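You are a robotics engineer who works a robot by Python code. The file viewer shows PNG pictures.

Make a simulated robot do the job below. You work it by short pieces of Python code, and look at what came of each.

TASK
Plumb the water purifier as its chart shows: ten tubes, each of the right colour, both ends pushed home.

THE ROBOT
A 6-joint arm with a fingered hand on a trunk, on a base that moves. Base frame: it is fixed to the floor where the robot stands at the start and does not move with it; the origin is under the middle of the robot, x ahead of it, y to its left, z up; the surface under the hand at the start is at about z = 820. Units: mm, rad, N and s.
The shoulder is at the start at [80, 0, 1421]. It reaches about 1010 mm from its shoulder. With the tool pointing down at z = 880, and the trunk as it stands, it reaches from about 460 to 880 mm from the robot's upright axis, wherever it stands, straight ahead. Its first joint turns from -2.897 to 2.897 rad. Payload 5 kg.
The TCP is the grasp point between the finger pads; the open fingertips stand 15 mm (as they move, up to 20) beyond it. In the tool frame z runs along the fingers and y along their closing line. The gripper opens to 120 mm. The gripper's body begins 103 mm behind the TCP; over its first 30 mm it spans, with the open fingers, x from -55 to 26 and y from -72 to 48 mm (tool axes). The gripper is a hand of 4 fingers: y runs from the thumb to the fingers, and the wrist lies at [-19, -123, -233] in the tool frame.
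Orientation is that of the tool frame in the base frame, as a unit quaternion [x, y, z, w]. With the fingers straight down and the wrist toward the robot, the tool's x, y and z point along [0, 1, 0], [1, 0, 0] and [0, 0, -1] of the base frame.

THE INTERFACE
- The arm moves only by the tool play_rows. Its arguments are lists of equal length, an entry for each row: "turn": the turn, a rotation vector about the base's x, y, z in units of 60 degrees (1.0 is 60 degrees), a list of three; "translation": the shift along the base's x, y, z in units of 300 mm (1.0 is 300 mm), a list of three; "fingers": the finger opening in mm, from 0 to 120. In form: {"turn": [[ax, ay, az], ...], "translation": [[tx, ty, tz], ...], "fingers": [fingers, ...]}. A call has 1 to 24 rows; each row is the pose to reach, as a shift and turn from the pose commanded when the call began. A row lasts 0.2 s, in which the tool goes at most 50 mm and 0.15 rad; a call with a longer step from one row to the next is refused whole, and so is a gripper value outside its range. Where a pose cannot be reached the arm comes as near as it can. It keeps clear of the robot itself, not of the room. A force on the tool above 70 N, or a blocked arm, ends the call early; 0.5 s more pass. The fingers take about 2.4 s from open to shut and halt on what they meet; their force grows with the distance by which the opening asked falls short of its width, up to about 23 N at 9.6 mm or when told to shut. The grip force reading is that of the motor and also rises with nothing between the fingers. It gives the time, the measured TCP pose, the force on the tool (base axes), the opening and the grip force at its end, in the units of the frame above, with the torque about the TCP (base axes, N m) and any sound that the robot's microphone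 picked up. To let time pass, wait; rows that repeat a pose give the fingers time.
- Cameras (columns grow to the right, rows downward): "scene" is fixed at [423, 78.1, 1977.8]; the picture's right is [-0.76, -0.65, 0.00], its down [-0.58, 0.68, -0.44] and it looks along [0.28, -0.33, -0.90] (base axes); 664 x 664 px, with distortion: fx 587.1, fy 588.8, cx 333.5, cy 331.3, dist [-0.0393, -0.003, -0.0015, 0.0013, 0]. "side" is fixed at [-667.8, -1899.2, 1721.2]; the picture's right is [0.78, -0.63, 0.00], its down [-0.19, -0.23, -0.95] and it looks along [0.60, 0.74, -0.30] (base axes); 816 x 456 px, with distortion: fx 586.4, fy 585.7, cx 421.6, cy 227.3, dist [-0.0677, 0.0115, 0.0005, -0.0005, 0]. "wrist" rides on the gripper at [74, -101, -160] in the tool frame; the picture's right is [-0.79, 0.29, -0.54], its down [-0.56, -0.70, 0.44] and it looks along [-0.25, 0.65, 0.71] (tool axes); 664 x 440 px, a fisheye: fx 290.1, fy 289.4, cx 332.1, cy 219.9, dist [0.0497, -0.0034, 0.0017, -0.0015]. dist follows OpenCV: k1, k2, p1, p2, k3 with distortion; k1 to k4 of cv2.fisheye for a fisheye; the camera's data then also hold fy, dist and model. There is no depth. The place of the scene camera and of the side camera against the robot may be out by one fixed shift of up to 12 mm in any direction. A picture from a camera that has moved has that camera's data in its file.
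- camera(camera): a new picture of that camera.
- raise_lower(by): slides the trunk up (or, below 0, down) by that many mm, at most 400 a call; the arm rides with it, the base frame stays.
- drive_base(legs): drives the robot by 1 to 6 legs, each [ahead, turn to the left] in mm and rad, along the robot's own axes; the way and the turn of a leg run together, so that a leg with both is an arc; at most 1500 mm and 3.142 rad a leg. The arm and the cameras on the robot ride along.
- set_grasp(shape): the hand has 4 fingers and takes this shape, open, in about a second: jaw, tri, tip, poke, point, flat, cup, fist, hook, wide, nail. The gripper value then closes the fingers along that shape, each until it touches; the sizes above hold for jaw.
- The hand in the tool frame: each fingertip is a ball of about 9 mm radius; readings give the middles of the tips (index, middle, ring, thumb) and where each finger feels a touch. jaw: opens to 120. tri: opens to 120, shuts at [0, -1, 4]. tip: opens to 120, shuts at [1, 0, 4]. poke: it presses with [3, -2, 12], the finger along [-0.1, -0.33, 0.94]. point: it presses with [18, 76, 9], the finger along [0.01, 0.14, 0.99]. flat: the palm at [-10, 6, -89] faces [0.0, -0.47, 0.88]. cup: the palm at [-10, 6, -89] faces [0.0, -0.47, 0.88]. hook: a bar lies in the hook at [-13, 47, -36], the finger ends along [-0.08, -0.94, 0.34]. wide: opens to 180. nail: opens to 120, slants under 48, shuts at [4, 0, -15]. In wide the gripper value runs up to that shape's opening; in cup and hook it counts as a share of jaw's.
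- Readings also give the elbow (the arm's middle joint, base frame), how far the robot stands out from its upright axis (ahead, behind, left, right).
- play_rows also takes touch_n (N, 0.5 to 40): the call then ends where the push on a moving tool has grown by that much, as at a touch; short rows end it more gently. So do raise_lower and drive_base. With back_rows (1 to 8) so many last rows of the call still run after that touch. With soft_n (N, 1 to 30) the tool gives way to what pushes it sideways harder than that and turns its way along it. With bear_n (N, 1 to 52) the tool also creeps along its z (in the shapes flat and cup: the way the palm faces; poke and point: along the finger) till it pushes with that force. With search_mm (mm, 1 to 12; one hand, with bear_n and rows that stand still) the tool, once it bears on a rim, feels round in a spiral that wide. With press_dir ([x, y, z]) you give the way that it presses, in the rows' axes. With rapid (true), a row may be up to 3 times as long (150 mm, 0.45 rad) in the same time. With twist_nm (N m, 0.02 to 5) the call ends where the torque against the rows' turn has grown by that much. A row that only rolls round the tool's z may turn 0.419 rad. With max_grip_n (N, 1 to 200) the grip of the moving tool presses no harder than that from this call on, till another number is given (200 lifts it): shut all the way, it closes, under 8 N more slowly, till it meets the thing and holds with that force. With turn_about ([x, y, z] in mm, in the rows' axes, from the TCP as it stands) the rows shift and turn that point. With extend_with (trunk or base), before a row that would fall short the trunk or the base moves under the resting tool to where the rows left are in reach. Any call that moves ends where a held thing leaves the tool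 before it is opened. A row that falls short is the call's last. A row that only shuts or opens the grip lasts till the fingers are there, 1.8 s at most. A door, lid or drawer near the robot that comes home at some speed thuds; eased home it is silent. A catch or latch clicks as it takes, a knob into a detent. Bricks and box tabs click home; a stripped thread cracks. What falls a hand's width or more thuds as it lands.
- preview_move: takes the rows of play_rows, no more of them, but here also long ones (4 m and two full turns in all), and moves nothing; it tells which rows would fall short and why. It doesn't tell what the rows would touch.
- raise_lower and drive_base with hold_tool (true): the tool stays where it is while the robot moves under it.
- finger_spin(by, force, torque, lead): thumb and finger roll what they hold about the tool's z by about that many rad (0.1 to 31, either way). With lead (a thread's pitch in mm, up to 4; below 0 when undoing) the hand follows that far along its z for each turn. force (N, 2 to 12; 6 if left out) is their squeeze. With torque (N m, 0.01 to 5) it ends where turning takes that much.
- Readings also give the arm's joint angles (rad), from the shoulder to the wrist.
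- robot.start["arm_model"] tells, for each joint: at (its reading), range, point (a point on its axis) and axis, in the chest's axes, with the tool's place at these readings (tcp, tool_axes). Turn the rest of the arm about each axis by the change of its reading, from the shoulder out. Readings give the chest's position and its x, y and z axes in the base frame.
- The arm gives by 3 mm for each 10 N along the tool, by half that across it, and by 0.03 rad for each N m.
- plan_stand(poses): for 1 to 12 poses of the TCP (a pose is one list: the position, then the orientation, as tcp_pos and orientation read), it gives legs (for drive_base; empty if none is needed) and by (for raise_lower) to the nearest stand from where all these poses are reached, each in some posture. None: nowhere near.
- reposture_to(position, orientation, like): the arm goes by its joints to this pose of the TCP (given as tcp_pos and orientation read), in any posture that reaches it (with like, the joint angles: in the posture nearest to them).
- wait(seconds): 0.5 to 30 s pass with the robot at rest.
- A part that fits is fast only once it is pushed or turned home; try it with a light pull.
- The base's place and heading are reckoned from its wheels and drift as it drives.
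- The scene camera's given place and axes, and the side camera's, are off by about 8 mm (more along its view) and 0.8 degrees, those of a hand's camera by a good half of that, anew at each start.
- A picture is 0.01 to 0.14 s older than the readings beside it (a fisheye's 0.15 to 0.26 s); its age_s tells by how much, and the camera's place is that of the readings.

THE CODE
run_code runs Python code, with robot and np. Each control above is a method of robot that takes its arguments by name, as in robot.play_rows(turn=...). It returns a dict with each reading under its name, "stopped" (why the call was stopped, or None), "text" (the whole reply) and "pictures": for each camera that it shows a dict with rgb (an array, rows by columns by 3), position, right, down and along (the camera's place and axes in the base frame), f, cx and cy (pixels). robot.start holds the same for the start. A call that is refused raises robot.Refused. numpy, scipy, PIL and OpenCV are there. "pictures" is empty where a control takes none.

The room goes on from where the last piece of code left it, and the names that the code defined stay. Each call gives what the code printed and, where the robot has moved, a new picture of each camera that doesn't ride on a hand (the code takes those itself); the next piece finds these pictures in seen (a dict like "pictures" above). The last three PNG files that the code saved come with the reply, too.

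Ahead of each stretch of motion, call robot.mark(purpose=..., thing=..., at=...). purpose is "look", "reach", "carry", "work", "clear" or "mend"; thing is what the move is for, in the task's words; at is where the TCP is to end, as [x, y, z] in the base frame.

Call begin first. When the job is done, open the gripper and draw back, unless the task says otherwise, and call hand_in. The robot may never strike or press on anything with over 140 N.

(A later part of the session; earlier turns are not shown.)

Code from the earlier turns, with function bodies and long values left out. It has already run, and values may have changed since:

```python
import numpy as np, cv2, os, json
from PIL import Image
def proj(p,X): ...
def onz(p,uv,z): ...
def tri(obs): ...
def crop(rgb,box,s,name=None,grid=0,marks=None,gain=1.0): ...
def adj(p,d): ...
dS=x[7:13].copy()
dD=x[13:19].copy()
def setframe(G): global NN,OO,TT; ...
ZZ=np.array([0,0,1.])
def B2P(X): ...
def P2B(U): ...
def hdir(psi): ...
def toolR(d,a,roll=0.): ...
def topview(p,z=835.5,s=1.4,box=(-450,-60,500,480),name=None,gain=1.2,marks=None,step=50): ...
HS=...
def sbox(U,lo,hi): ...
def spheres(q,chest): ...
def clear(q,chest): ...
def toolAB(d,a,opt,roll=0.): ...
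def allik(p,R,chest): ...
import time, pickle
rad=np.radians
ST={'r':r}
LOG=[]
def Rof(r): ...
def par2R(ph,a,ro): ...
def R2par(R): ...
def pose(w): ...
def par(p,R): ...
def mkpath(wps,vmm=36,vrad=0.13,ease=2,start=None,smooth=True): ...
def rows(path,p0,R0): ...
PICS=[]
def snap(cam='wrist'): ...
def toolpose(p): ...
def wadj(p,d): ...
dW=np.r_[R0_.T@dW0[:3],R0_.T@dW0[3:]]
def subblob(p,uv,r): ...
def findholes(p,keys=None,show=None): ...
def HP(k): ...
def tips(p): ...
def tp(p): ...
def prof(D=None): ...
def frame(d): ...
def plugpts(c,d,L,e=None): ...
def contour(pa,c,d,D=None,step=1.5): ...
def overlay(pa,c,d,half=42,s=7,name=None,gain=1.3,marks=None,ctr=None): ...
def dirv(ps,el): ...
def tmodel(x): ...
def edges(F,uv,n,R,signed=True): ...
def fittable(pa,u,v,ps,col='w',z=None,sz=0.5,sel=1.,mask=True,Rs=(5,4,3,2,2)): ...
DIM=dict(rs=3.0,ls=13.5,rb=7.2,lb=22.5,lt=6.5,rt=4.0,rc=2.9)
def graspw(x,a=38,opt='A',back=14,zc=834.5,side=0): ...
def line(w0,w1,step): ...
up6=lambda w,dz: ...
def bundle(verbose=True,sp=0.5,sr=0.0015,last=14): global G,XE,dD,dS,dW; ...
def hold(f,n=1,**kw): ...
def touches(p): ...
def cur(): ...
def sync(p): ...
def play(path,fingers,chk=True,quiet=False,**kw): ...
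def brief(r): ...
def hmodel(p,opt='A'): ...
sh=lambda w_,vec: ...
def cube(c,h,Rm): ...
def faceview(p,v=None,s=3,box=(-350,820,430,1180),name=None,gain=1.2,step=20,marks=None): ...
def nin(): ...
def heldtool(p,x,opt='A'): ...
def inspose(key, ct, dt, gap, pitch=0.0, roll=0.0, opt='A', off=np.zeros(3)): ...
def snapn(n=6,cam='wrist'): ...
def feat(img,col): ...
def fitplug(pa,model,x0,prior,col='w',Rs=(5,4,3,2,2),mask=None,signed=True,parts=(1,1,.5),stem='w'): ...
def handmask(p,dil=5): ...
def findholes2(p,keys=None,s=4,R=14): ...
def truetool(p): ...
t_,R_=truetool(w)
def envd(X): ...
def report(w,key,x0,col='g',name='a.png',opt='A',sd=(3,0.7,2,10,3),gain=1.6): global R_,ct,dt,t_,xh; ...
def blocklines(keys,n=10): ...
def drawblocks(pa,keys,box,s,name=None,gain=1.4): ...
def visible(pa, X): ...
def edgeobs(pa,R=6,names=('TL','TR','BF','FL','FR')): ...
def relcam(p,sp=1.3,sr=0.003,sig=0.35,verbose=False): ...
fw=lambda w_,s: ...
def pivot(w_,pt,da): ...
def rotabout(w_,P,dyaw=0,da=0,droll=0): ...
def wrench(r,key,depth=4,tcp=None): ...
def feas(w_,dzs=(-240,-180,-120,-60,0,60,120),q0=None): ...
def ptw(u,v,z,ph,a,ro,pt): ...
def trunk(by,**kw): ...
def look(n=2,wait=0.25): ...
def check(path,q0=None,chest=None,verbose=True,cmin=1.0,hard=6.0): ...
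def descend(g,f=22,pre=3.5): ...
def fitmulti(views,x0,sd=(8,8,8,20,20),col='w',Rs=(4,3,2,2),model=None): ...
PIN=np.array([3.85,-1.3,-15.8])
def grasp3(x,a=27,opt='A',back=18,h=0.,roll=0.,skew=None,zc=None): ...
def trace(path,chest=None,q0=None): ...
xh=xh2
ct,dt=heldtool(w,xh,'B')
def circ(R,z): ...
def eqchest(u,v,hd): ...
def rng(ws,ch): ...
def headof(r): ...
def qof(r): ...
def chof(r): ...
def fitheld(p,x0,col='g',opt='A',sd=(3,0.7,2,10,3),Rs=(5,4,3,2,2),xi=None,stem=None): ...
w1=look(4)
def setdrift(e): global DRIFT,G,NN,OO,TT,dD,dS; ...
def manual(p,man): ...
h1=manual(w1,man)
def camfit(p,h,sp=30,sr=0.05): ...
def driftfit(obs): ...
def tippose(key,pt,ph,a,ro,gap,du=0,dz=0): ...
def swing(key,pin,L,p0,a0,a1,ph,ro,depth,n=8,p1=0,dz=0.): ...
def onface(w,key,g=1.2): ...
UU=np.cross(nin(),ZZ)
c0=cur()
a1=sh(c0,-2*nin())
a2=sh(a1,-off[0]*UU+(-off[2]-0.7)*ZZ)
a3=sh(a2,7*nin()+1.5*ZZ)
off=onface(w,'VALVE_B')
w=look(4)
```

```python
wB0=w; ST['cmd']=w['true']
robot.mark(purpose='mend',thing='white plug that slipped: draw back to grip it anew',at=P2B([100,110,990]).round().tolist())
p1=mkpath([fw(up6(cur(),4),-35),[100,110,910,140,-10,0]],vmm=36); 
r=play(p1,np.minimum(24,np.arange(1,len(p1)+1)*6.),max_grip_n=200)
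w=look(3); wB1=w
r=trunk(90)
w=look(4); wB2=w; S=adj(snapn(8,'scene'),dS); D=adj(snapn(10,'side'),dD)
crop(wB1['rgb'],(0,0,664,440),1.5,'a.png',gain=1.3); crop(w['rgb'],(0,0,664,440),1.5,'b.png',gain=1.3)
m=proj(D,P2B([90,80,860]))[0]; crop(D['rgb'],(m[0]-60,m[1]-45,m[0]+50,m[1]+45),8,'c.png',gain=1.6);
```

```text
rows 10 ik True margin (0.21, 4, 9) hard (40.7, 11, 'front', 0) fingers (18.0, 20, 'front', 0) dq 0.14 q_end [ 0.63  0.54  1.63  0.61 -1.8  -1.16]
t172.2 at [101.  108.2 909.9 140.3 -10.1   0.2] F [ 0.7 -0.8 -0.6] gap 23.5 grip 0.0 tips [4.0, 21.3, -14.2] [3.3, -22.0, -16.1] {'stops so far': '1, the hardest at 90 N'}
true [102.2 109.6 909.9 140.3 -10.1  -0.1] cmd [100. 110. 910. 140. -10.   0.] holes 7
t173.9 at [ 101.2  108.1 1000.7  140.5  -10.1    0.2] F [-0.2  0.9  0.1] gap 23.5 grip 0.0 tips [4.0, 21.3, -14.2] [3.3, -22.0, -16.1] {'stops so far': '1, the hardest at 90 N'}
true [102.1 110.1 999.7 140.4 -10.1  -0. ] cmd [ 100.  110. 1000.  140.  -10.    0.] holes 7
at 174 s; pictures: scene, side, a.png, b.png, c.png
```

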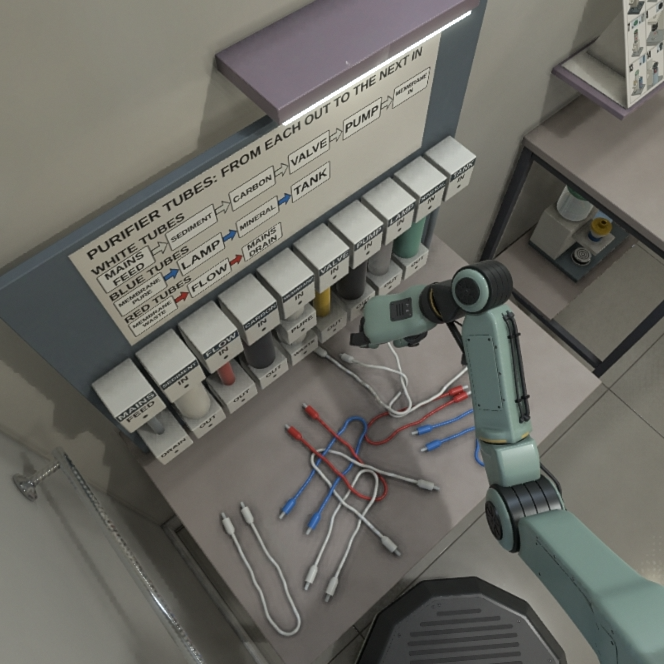

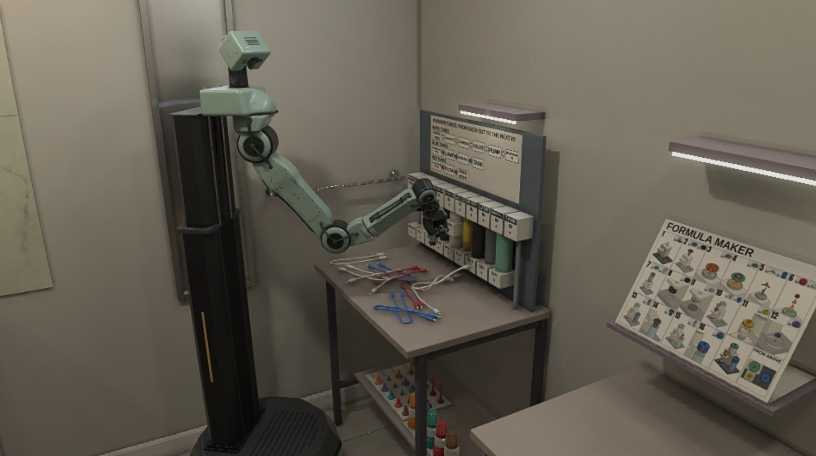

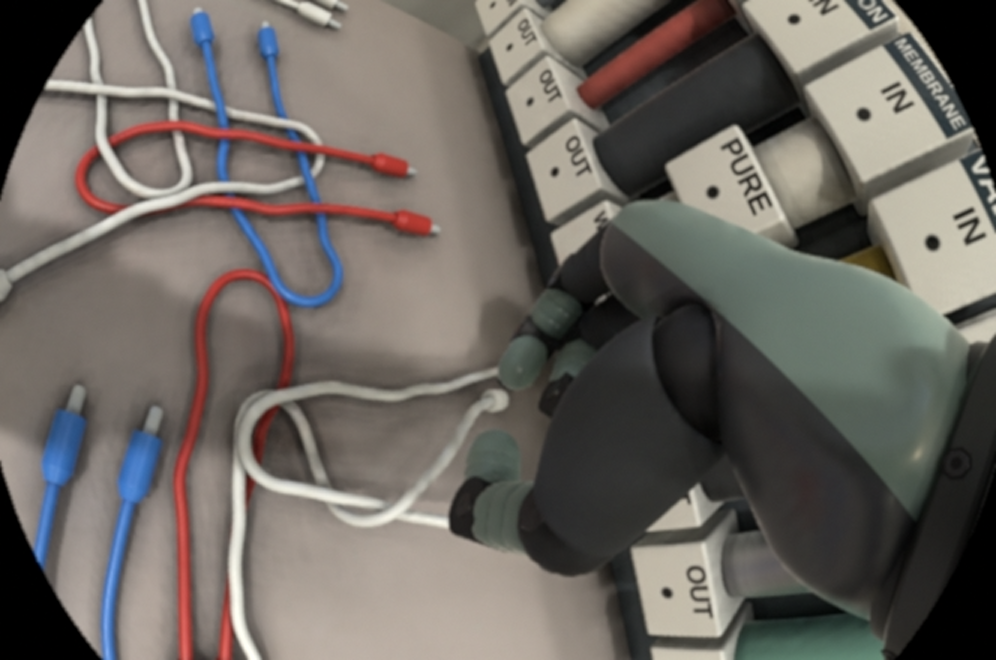

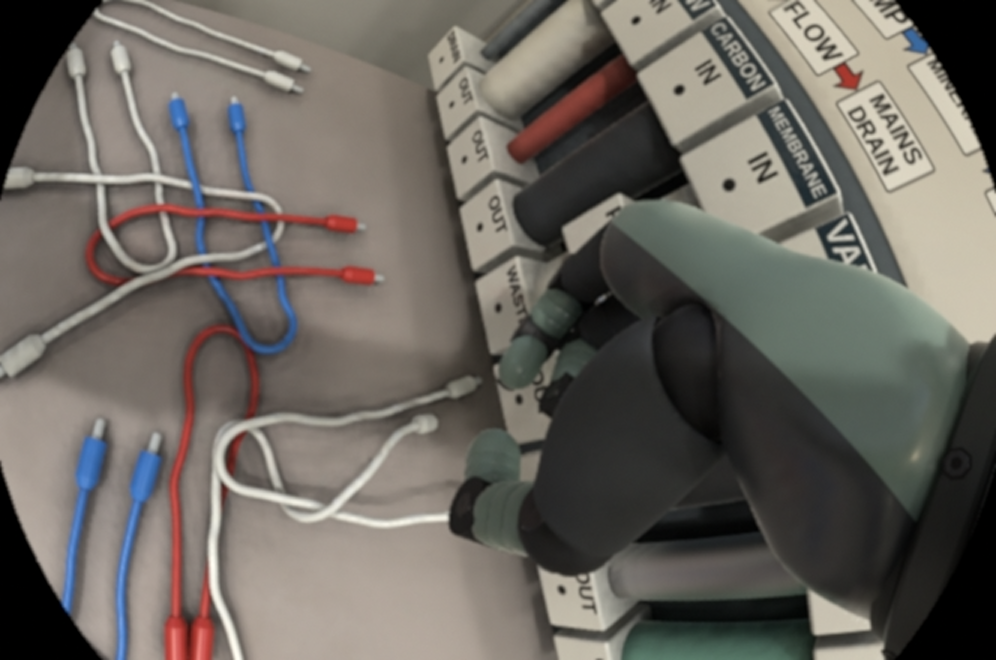

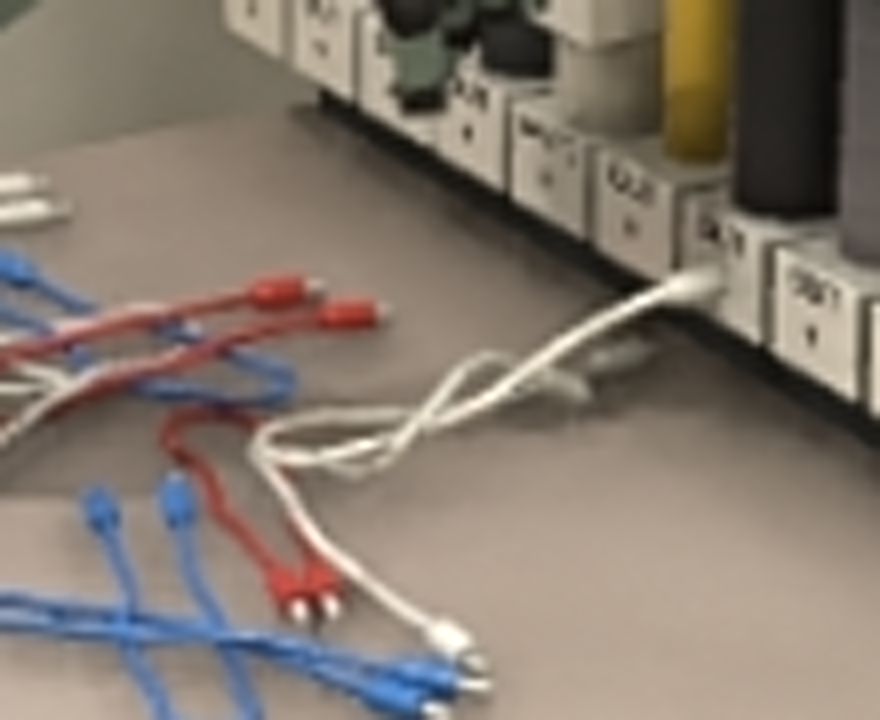

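```python
DR=[(w1,h1),(wB0,wB0['holes']),(wB1,wB1['holes']),(wB2,wB2['holes'])]+[(p,p['holes']) for p in PICS[-16:-3:3] if len(p.get('holes',{}))>=4]
x=driftfit(DR); print(len(DR),x[:2],np.degrees(x[2])); UU=np.cross(nin(),ZZ)
for p in (wB0,wB1,wB2): p['cam'],e=relcam(p); p['true']=par(*truetool(p)); print(e[:3].round(1))
S=adj(snapn(8,'scene'),dS); D=adj(snapn(10,'side'),dD)
X=tri([(wB0['cam'],np.array([387,418])/1.6),(wB1['cam'],np.array([495,400])/1.5),(wB2['cam'],np.array([426,424])/1.5)]); print(X)
X=X[0] if isinstance(X,tuple) else X; U=B2P(X); print(U)
views=[(p['cam'],handmask(p),1.) for p in (wB0,wB1,wB2)]
x,rm,sd=fitmulti(views,[U[0],U[1]-9,U[2]-7,0,-35],col='w'); print(x,rm,sd)
c,d=tmodel(x); Image.fromarray(np.hstack([overlay(p['cam'],c,d,half=25,s=7,gain=1.6) for p in (wB0,wB1,wB2)])).save('a.png')
topview(S,z=835,s=2.5,box=(-80,-80,360,300),name='b.png',step=20);
```

```text
8 [-0.47 -0.99] 1.232536680542796
[0.5 0.7 0.8]
[-1.  -0.3 -1. ]
[-0.5 -0.1 -0. ]
(array([ 727.21, -319.61,  834.9 ]), [array([-1. , -0.8]), array([0.9, 0.4]), array([-0. , -0.4])])
[ 81.89  30.35 834.9 ]
[ 81.    24.98 831.6    2.91 -34.  ] [0.71, 0.48, 0.26] [0.28 0.55 0.55 1.01 0.99]
at 174 s; pictures: a.png, b.png
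```

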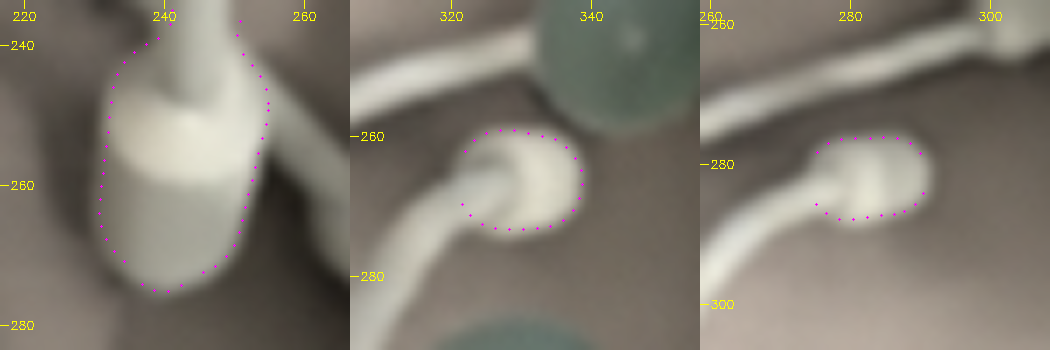

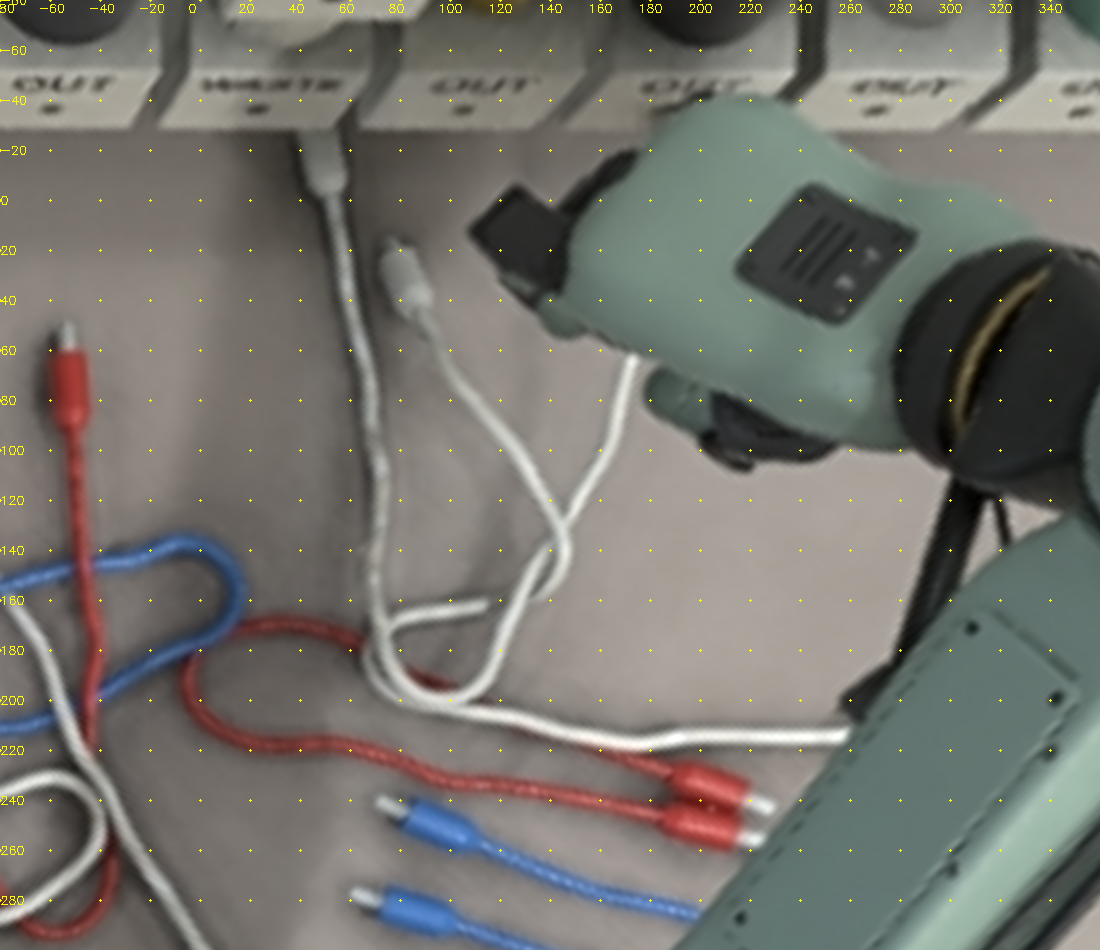

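```python
xp=x.copy()
def gpose(x,ph,a,ro=0,back=18,h=-0.8):
    c,d=tmodel(x); R=par2R(ph,a,ro); dn=np.cross(d,R[:,1]); dn/=np.linalg.norm(dn); dn*=np.sign(dn@R[:,2])
    dtl=R.T@d; g=par(c-back*d-h*dn-R@PIN,R); print('g',g.round(1),'in-hand tilt',round(np.degrees(np.arctan2(dtl[2],abs(dtl[0]))),1),'yaw',round(np.degrees(np.arcsin(dtl[1])),1)); return g
for ph,a,ro in ((16,4,0),(16,6,0),(14,8,0),(18,3,0),(16,5,8)):
    g=gpose(xp,ph,a,ro); check([g],q0=allik(*pose(g),chof(ST['r'])))
def heldA(tilt,back=18,h=0,yaw=-6.5):
    a=rad(tilt); d=np.array([np.cos(a)*np.cos(rad(yaw)),np.sin(rad(yaw)),np.sin(a)*np.cos(rad(yaw))]); dn=np.array([-np.sin(a),0,np.cos(a)])
    return np.array([3.85,-2.2,-15.8])+h*dn+back*d,d
def hardc(w_):
    p,R=pose(w_); X=p+HS[:12,:3]@R.T; return (envd(X)-HS[:12,3:]).min()
for k in ['MAINS_B','SED_B','FLOW_B','CARB_B','MEM_B','VALVE_B','LAMP_B','MIN_B','MEM_M','PUMP_T']:
    s=k
    for ro in (-15,0,8,16,24,32):
        for a in np.arange(0,45):
            if hardc(inspose(k,*heldA(a),-14,roll=ro))>6: break
        s+=f' r{ro}:{a}'
    print(s)
print(inspose('VALVE_B',*heldA(30),-14,roll=10))
```

```text
g [ 83.9  42.6 825.   16.    4.    0. ] in-hand tilt 38.7 yaw 10.8
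rows 1 ik True margin (0.64, 4, 0) hard (6.2, 0, 'front', 0) fingers (11.4, 14, 'table', 0) dq 0.00 q_end [ 0.23  0.52  1.13 -0.59 -1.37  1.26]
g [ 83.7  42.1 824.9  16.    6.    0. ] in-hand tilt 40.7 yaw 10.8
rows 1 ik True margin (0.66, 4, 0) hard (11.0, 0, 'front', 0) fingers (11.3, 14, 'table', 0) dq 0.00 q_end [ 0.23  0.5   1.16 -0.58 -1.34  1.27]
g [ 83.5  41.6 824.8  14.    8.    0. ] in-hand tilt 42.5 yaw 9.2
rows 1 ik True margin (0.67, 4, 0) hard (12.1, 0, 'front', 0) fingers (11.2, 14, 'table', 0) dq 0.00 q_end [ 0.23  0.49  1.17 -0.58 -1.34  1.32]
g [ 84.1  42.8 825.   18.    3.    0. ] in-hand tilt 37.9 yaw 12.5
rows 1 ik True margin (0.65, 4, 0) hard (8.2, 0, 'front', 0) fingers (11.5, 14, 'table', 0) dq 0.00 q_end [ 0.23  0.52  1.13 -0.58 -1.36  1.22]
g [ 81.6  43.  824.9  16.    5.    8. ] in-hand tilt 38.2 yaw 15.3
rows 1 ik True margin (0.61, 4, 0) hard (1.7, 0, 'front', 0) fingers (5.9, 16, 'table', 0) dq 0.00 q_end [ 0.28  0.55  1.13 -0.43 -1.4   1.2 ]
MAINS_B r-15:44 r0:44 r8:44 r16:44 r24:44 r32:30
SED_B r-15:22 r0:29 r8:31 r16:30 r24:30 r32:30
FLOW_B r-15:21 r0:29 r8:30 r16:30 r24:30 r32:30
CARB_B r-15:28 r0:29 r8:30 r16:30 r24:30 r32:30
MEM_B r-15:22 r0:29 r8:30 r16:30 r24:30 r32:30
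VALVE_B r-15:28 r0:29 r8:30 r16:30 r24:30 r32:30
LAMP_B r-15:24 r0:29 r8:30 r16:30 r24:30 r32:30
MIN_B r-15:28 r0:29 r8:30 r16:30 r24:30 r32:30
MEM_M r-15:30 r0:29 r8:12 r16:9 r24:9 r32:9
PUMP_T r-15:8 r0:8 r8:8 r16:8 r24:8 r32:8
[ 80.3    6.2  893.87  -6.75  28.86   9.94]
at 174 s; pictures: none, as the robot has not moved
```

```python
for k in ['SED_B','FLOW_B','CARB_B','MEM_B','VALVE_B','LAMP_B','MIN_B']:
    s=k
    for ro in (-40,-32,-26,-20,-14,-8,-4):
        for a in np.arange(0,45):
            if hardc(inspose(k,*heldA(a),-14,roll=ro))>6: break
        s+=f' r{ro}:{a}'
    print(s)
g=gpose(xp,10,9,-8); check([g],q0=allik(*pose(g),chof(ST['r'])))
print(feas(inspose('VALVE_B',*heldA(42),-20),dzs=(-60,-20,20,60)))
ST['cmd']=wB2['true']; pre=g+[-6,14,24,0,0,0]
pth=mkpath([[80,135,985,70,2,0],[55,105,915,12,9,-8],pre],vmm=36,vrad=0.14); ok,_=check(pth); print(pth.round(0)[::2])
if ok:
    robot.mark(purpose='reach',thing='white tube, end for VALVE OUT',at=P2B(g[:3]).round().tolist())
    r=play(pth,24,quiet=True); w=look(4); crop(w['rgb'],(0,0,664,440),1.5,'a.png',gain=1.3)
    x,rm,sd=fitmulti([(w['cam'],handmask(w),1.)]+views,xp,col='w'); print(x,rm,sd); overlay(w['cam'],*tmodel(x),name='b.png',gain=1.8,half=50,marks=list(proj(wadj(w,dW),tips(w)[[0,3]])))
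```

```text
SED_B r-40:39 r-32:34 r-26:16 r-20:14 r-14:23 r-8:28 r-4:29
FLOW_B r-40:14 r-32:19 r-26:21 r-20:22 r-14:21 r-8:16 r-4:26
CARB_B r-40:24 r-32:27 r-26:28 r-20:29 r-14:28 r-8:26 r-4:26
MEM_B r-40:16 r-32:20 r-26:22 r-20:23 r-14:22 r-8:15 r-4:26
VALVE_B r-40:23 r-32:26 r-26:28 r-20:28 r-14:28 r-8:25 r-4:26
LAMP_B r-40:18 r-32:22 r-26:24 r-20:24 r-14:23 r-8:19 r-4:26
MIN_B r-40:24 r-32:26 r-26:28 r-20:28 r-14:28 r-8:25 r-4:26
g [ 85.6  41.  825.1  10.    9.   -8. ] in-hand tilt 43.6 yaw 1.3
rows 1 ik True margin (0.68, 4, 0) hard (18.1, 0, 'front', 0) fingers (5.4, 14, 'table', 0) dq 0.00 q_end [ 0.17  0.48  1.12 -0.75 -1.33  1.49]
 -60:m0.75j4c-0q7=1.9 -20:m0.83j4c-0q7=2.0 20:m0.90j5c-0q7=2.1 60:m0.79j5c-0q7=2.2
rows 20 ik True margin (0.21, 4, 0) hard (32.5, 0, 'front', 19) fingers (29.4, 14, 'table', 19) dq 0.19 q_end [ 0.16  0.44  1.27 -0.74 -1.4   1.43]
[[101. 111. 999. 138. -10.  -0.]
 [ 97. 115. 996. 125.  -7.  -0.]
 [ 92. 120. 992. 110.  -5.  -0.]
 [ 87. 123. 986.  95.  -2.  -1.]
 [ 82. 125. 979.  79.   0.  -1.]
 [ 77. 126. 970.  64.   2.  -2.]
 [ 71. 123. 958.  49.   5.  -3.]
 [ 65. 115. 939.  33.   6.  -5.]
 [ 65.  94. 904.  18.   8.  -7.]
 [ 76.  62. 858.  10.   9.  -8.]]
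t178.4 at [ 81.1  55.5 851.6   9.4   9.   -7.7] F [-0.3  0.7  0.6] gap 23.6 grip 0.1 tips [4.0, 21.3, -14.2] [3.3, -22.0, -16.1] {'stops so far': '1, the hardest at 90 N'}
true [ 78.2  55.7 850.2   9.9   8.9  -7.4] cmd [ 79.6  55.  849.1  10.    9.   -8. ] holes 1
[ 80.54  24.11 830.43   3.35 -34.77] [0.68, 0.66, 0.52, 0.4] [0.24 0.42 0.43 1.04 0.96]
at 178 s; pictures: scene, side, a.png, b.png
```

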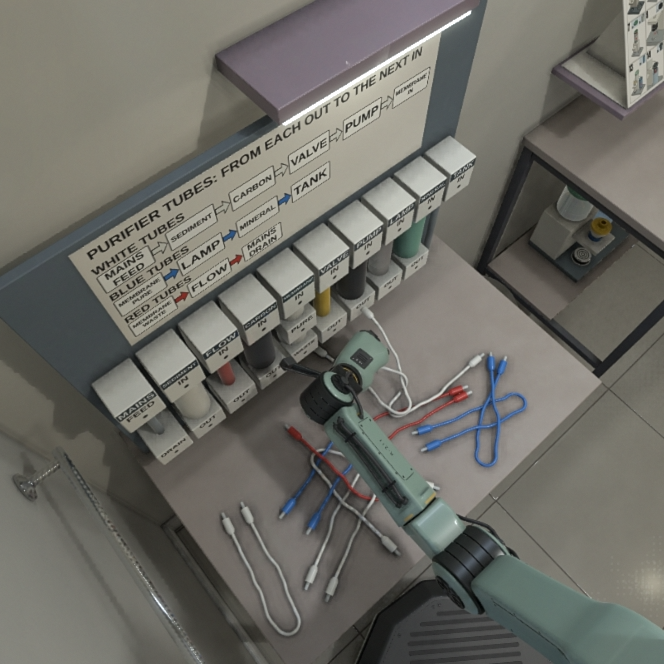

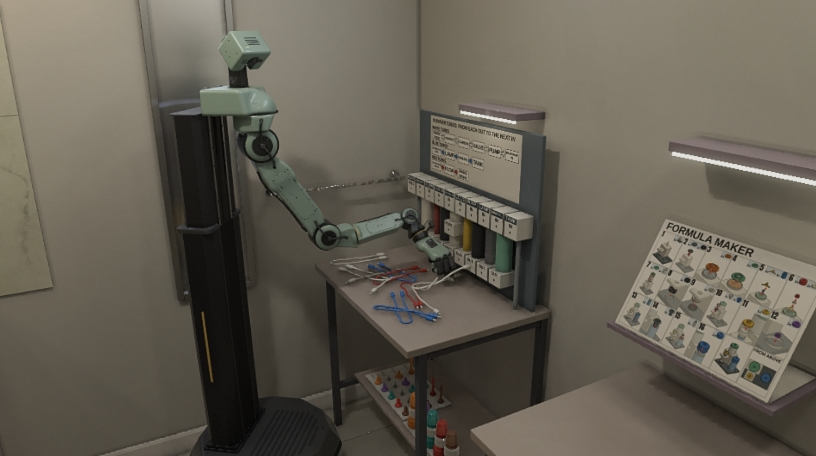

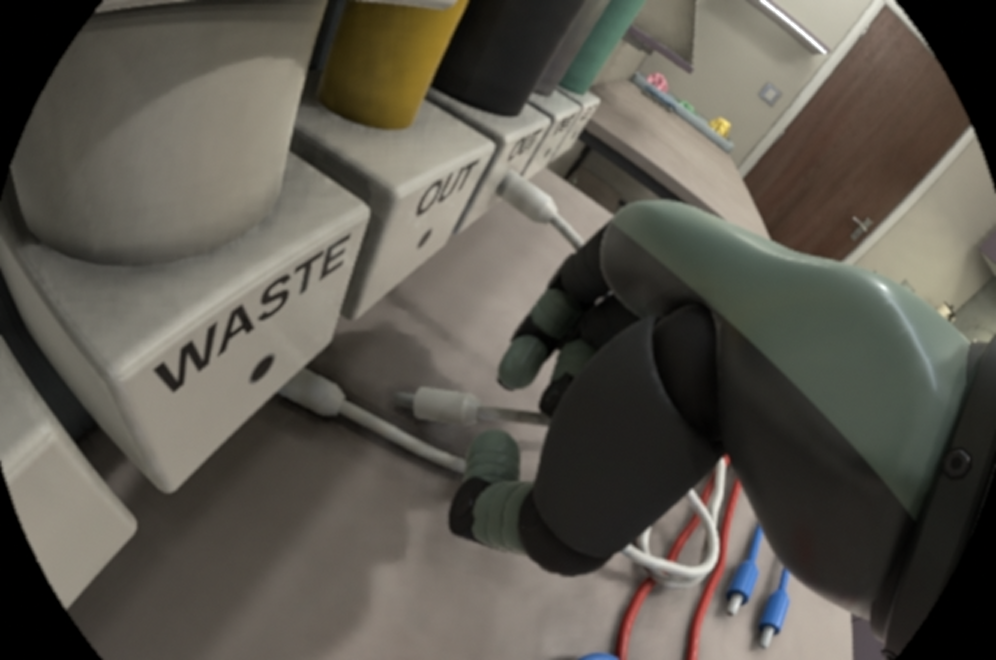

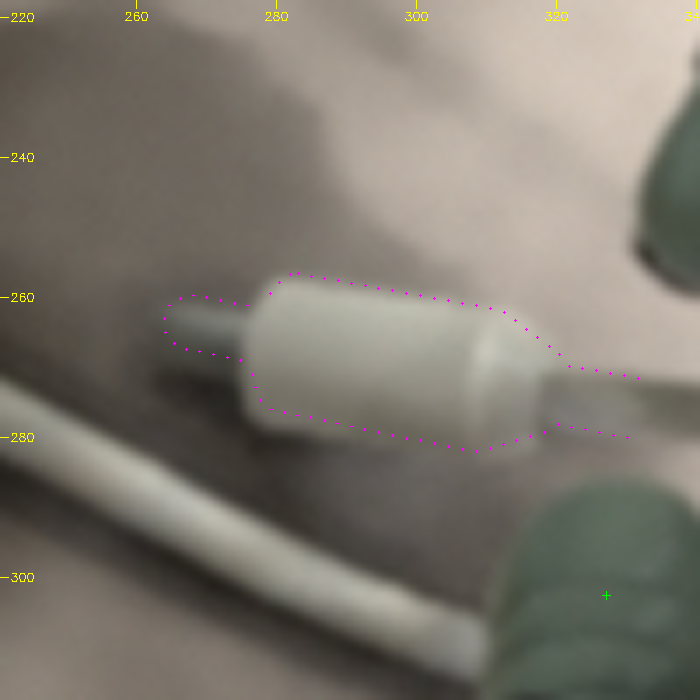

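```python
x,rm,sd=fitmulti([(w['cam'],handmask(w),2.5)]+views,x,col='w'); print(x,rm); xp=x.copy(); wpre=w
ST['cmd']=w['true']; g=gpose(xp,9,9,-8)
r=play(mkpath([g],vmm=9,ease=1),24,quiet=True,touch_n=4)
w=look(4)
def intool(w,x):
    # plug (panel-frame fit x, seen by w['cam']) relative to the fingertips: back,y,h,tilt,yaw
    t,R=truetool(w); c,d=tmodel(x); T=np.array(w['r']['fingertips']); m=PIN
    cl=R.T@(c-t)-m; dl=R.T@d; a=np.arctan2(dl[2],abs(dl[0])); dn=np.array([-np.sign(dl[0])*np.sin(a),0,np.cos(a)]); b=cl@dl; q=cl-b*dl
    return np.array([b,q[1],q@dn,np.degrees(a),np.degrees(np.arcsin(dl[1]))]).round(1)
x2,rm,sd=fitmulti([(w['cam'],handmask(w,3),1.)],xp,sd=(1,1,1,3,4),col='w'); print(x2,rm,intool(w,xp),intool(w,x2))
overlay(w['cam'],*tmodel(x2),name='b.png',gain=1.8,half=50,marks=list(proj(wadj(w,dW),tips(w)[[0,3]])));
```

```text
[ 80.11  23.68 829.68   4.63 -35.53] [0.27, 0.76, 0.59, 0.5]
g [ 85.2  39.5 823.6   9.    9.   -8. ] in-hand tilt 44.7 yaw -1.1
t180.2 at [ 87.   37.9 823.2   8.9   9.1  -8.5] F [ 0.6  0.  -0.6] gap 23.6 grip 0.1 tips [4.0, 21.3, -14.2] [3.3, -22.0, -16.1] {'stops so far': '1, the hardest at 90 N'}
true [ 87.5  40.6 823.6   9.1   8.3  -8.4] cmd [ 85.2  39.5 823.6   9.    9.   -8. ] holes 2
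[ 80.13  23.66 829.69   4.69 -35.65] [1.73] [18.9 -2.  -1.8 44.  -1.2] [18.9 -2.  -1.9 44.1 -1.3]
at 180 s; pictures: scene, side, b.png
```

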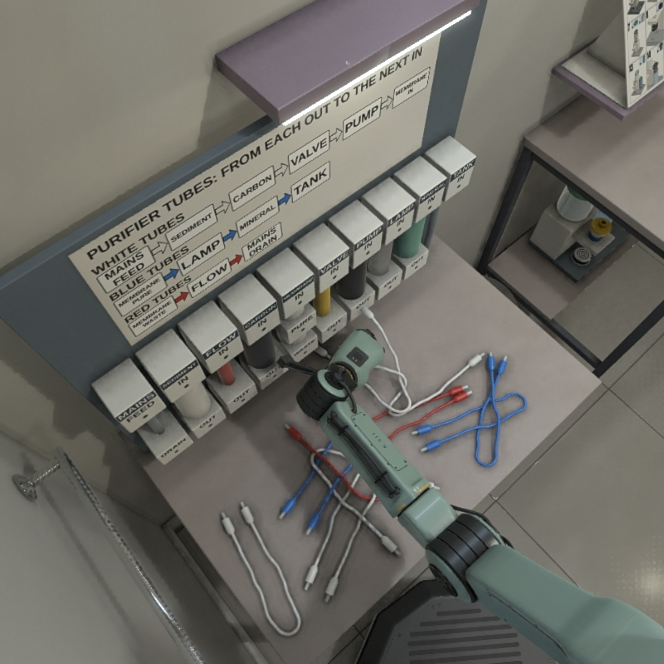

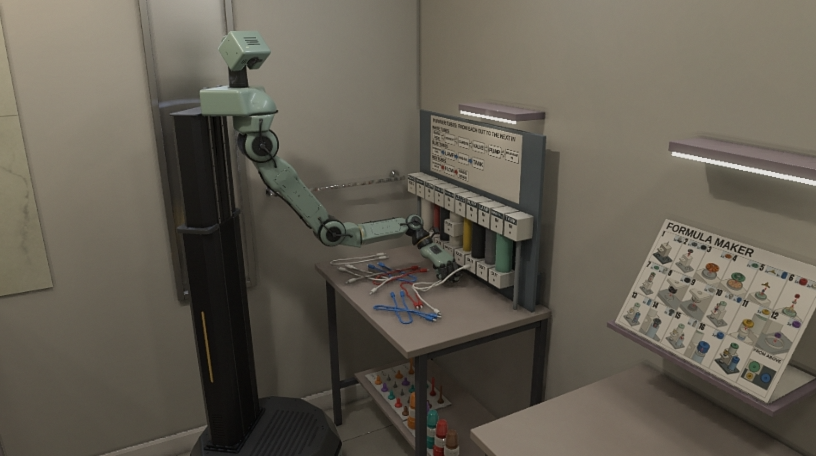

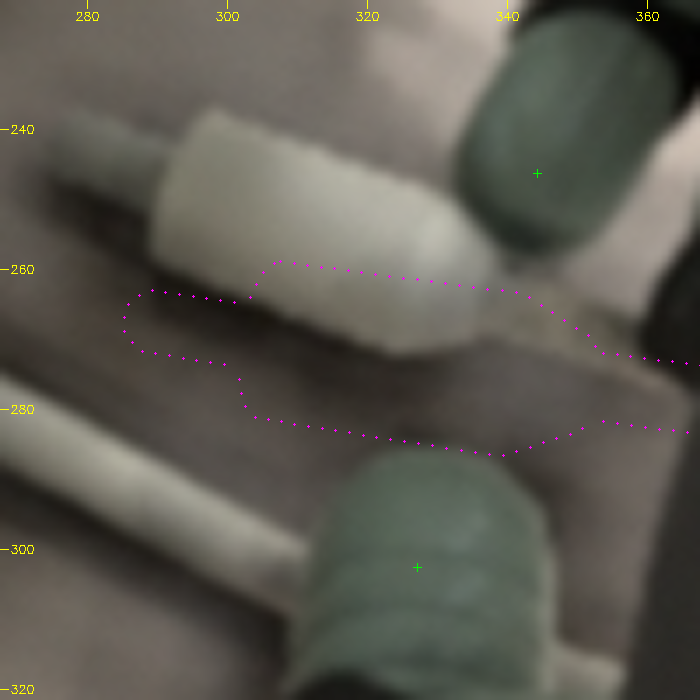

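```python
def restz(el):
    # shoulder-centre height of a plug resting nose-down (or flat) on the table
    s,c_=np.sin(rad(-el)),np.cos(rad(el)); return 820.2+max(7.1*c_,12.8*s+2.85*c_,7.1*c_-22.5*s)
def fitrest(pa,u,v,ps,el=0,col='w',sel=15,m=None):
    f=lambda x:tmodel([x[0],x[1],restz(x[3])+x[4],x[2],x[3]])
    x,inf=fitplug(pa,f,[u,v,ps,el,0],lambda x:np.array([(x[3]-el)/sel*1.5,x[4]/0.4*1.5]),col=col,stem='g',mask=m,Rs=(6,5,4,3,2,2))
    return np.array([x[0],x[1],restz(x[3])+x[4],x[2],x[3]]),inf
U=B2P(onz(w['cam'],np.array([294,248.]),828)); print(U)
ims=[]
for el in (0,-15,-25):
    x2,inf=fitrest(w['cam'],U[0],U[1],0,el,m=handmask(w,3),sel=3); print(x2,inf['rms'],inf['W'],intool(w,x2)); ims.append(overlay(w['cam'],*tmodel(x2),gain=1.8,half=42,s=5))
Image.fromarray(np.hstack(ims)).save('b.png'); crop(w['rgb'],(0,0,664,440),1.5,'a.png',gain=1.5)
D=adj(snapn(12,'side'),dD); m=proj(D,P2B([90,40,850]))[0]; crop(D['rgb'],(m[0]-45,m[1]-35,m[0]+35,m[1]+30),10,'c.png',gain=1.8);
```

```text
[[ 90.72   9.26 828.  ]]
Traceback (most recent call last):
  File "code108", line 11, in <module>
    x2,inf=fitrest(w['cam'],U[0],U[1],0,el,m=handmask(w,3),sel=3); print(x2,inf['rms'],inf['W'],intool(w,x2)); ims.append(overlay(w['cam'],*tmodel(x2),gain=1.8,half=42,s=5))
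                                 ~^^^
IndexError: index 1 is out of bounds for axis 0 with size 1
at 180 s; pictures: none, as the robot has not moved
```

```python
U=U[0]; ims=[]
for el in (0,-15,-25):
    x2,inf=fitrest(w['cam'],U[0],U[1],0,el,m=handmask(w,3),sel=3); print(x2,inf['rms'],inf['W'],intool(w,x2)); ims.append(overlay(w['cam'],*tmodel(x2),gain=1.8,half=42,s=5))
Image.fromarray(np.hstack(ims)).save('b.png'); crop(w['rgb'],(0,0,664,440),1.5,'a.png',gain=1.5)
D=adj(snapn(12,'side'),dD); m=proj(D,P2B([90,40,850]))[0]; crop(D['rgb'],(m[0]-45,m[1]-35,m[0]+35,m[1]+30),10,'c.png',gain=1.8);
```

```text
[ 93.41  12.83 827.31  19.35  -0.23] 0.79 26.0 [ 22.1  15.8  14.6   7.  -10.1]
[ 92.8   10.64 827.06   6.07 -15.04] 0.52 27.0 [30.2 11.3  6.6 23.6  0.8]
[ 91.64  10.61 828.22  -4.44 -25.1 ] 0.57 26.0 [31.6  6.  -1.  35.4  8.5]
at 180 s; pictures: b.png, a.png, c.png
```

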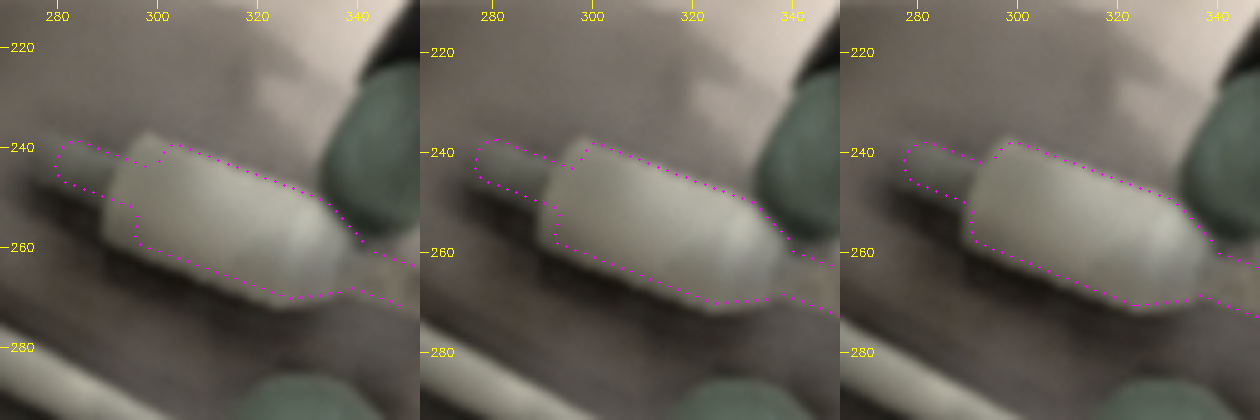

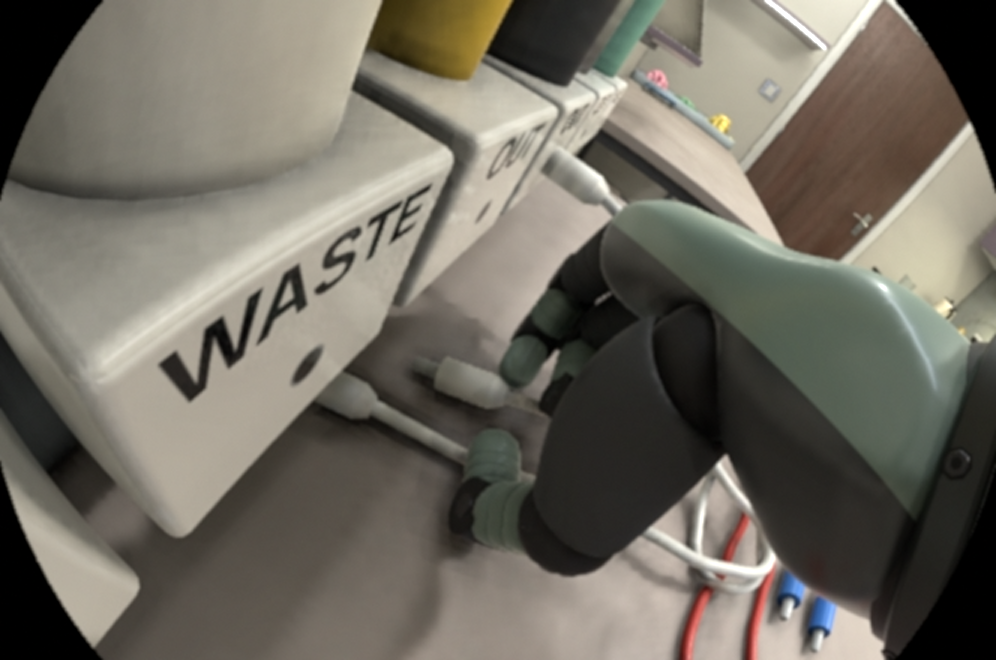

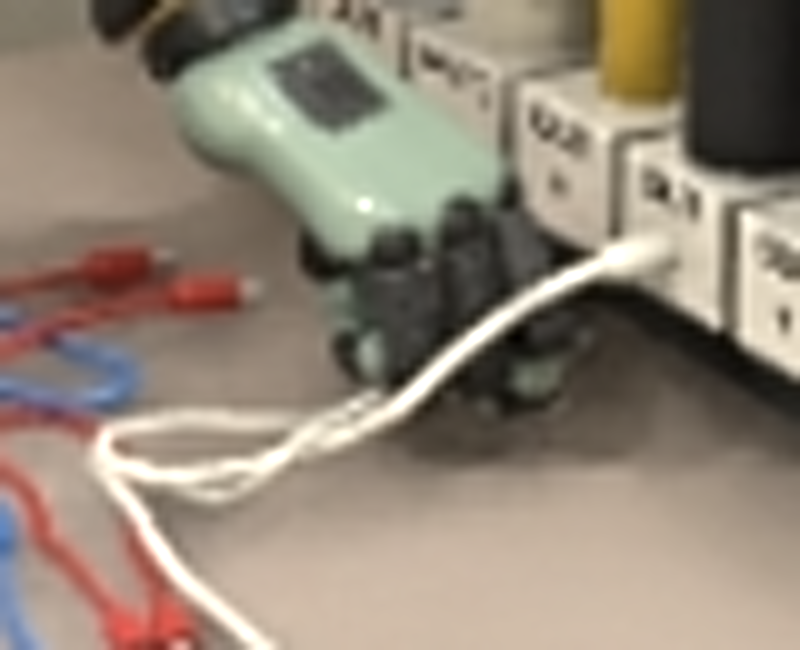

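```python
x2,inf=fitrest(w['cam'],91,10,-6,-28,m=handmask(w,3),sel=10); print(x2,inf['rms'],intool(w,x2))
ST['cmd']=w['true']
for ph,a,ro in ((9,11,-8),(7,13,-10),(9,12,-14),(6,15,-10)):
    g=gpose(x2,ph,a,ro,back=19.5); check([g])
g=gpose(x2,7,13.5,-10,back=19.5)
r=play(mkpath([(cur()+g)/2+[0,0,5,0,0,0],g],vmm=7,ease=1),24,touch_n=4)
w=look(4); x3,inf=fitrest(w['cam'],x2[0],x2[1],x2[3],x2[4],m=handmask(w,3),sel=6); print(x3,inf['rms'],intool(w,x3))
overlay(w['cam'],*tmodel(x3),name='b.png',gain=1.8,half=50,marks=list(proj(wadj(w,dW),tips(w)[[0,3]])));
```

```text
[ 91.38  10.99 828.67  -7.56 -27.62] 0.58 [31.1  4.7 -2.9 38.5 10.6]
g [ 92.9  28.7 821.1   9.   11.   -8. ] in-hand tilt 41.2 yaw 10.7
rows 1 ik True margin (0.73, 4, 0) hard (6.6, 0, 'front', 0) fingers (1.3, 14, 'table', 0) dq 0.05 q_end [ 0.18  0.51  1.06 -0.76 -1.28  1.54]
g [ 93.4  28.2 821.2   7.   13.  -10. ] in-hand tilt 43.0 yaw 8.0
rows 1 ik True margin (0.74, 4, 0) hard (11.0, 0, 'front', 0) fingers (-0.3, 14, 'table', 0) dq 0.09 q_end [ 0.17  0.5   1.05 -0.81 -1.27  1.61]
g [ 94.5  28.2 821.6   9.   12.  -14. ] in-hand tilt 43.0 yaw 7.6
rows 1 ik True margin (0.76, 4, 0) hard (15.8, 0, 'front', 0) fingers (-3.0, 14, 'table', 0) dq 0.11 q_end [ 0.15  0.49  1.04 -0.88 -1.24  1.62]
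g [ 93.3  27.7 821.2   6.   15.  -10. ] in-hand tilt 44.8 yaw 7.1
rows 1 ik True margin (0.76, 4, 0) hard (12.8, 0, 'front', 0) fingers (-0.4, 14, 'table', 0) dq 0.13 q_end [ 0.17  0.49  1.07 -0.82 -1.25  1.64]
g [ 93.4  28.1 821.2   7.   13.5 -10. ] in-hand tilt 43.5 yaw 8.0
rows 4 ik True margin (0.68, 4, 0) hard (11.9, 0, 'front', 2) fingers (-0.3, 14, 'table', 3) dq 0.04 q_end [ 0.17  0.5   1.06 -0.81 -1.26  1.61]
t181.8 at [ 91.5  27.8 822.1   6.8  14.2  -9.5] F [-0.7  0.2  1.4] gap 23.7 grip 0.1 tips [4.0, 21.3, -14.2] [3.3, -22.0, -16.1] STOP stopped in row 4: the force on the tool changed by as much as was asked; the commanded pose now lies on the ro {'stops so far': '1, the hardest at 90 N'}
true [ 91.7  27.3 821.7   7.2  13.5  -9.6] cmd [ 91.5  27.8 822.1   6.8  14.2  -9.5] holes 1
[ 96.01   4.48 828.65 -11.68 -27.58] 0.25 [25.8  4.2 -2.3 44.5 11.9]
at 182 s; pictures: scene, side, b.png
```

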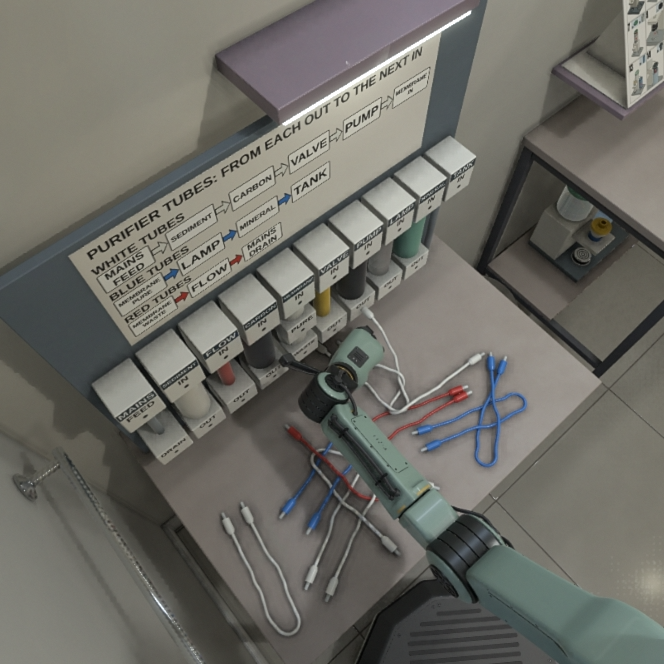

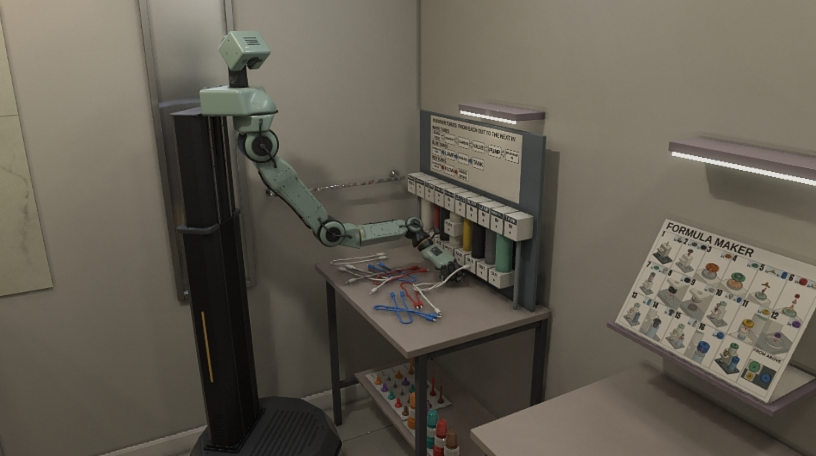

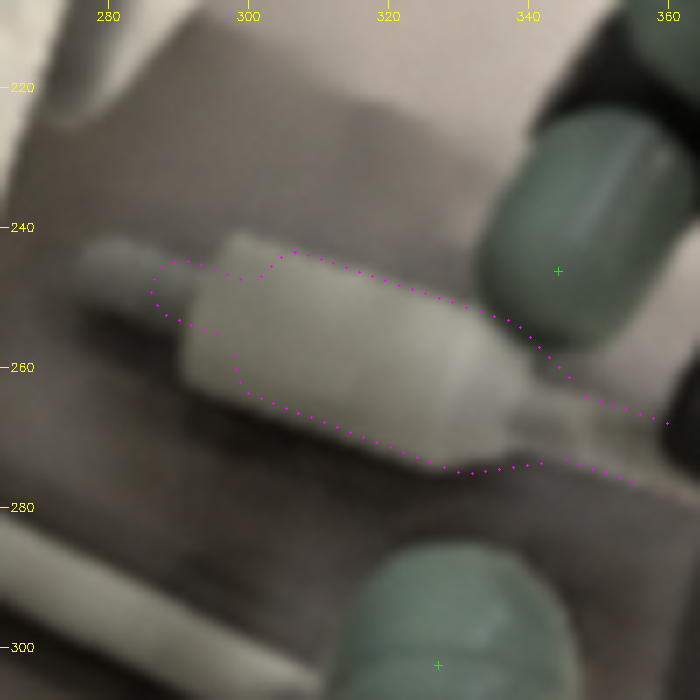

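```python
ST['cmd']=w['true']; c0=cur()
robot.mark(purpose='mend',thing='white plug: draw it out from under the blocks',at=P2B([48,85,826]).round().tolist())
r=play([sh(c0,2.5*UU+0.5*ZZ)],24,chk=False)
r=hold(0,1,max_grip_n=8)
w=snapn(2); crop(w['rgb'],(260,210,380,320),6,'a.png',gain=1.8,grid=20);
```

```text
t182.4 at [ 93.7  27.3 823.7   6.8  14.2  -9.5] F [-1.4  1.   0.4] gap 23.4 grip 0.0 tips [4.0, 21.3, -14.2] [3.6, -22.0, -16.1] {'stops so far': '1, the hardest at 90 N'}
t184.5 at [ 94.1  27.3 823.6   6.8  14.2  -9.6] F [0.4 0.2 0.4] mean [-0.3  0.3  0.4] gap 8.3 grip 4.4 tips [4.9, 16.0, -15.3] [3.1, -10.5, -17.0] touch [[8.7, 10.0, -8.7], None, None, [7.1, -3.5, -7.8]] {'stops so far': '1, the hardest at 90 N'}
at 185 s; pictures: scene, side, a.png
```

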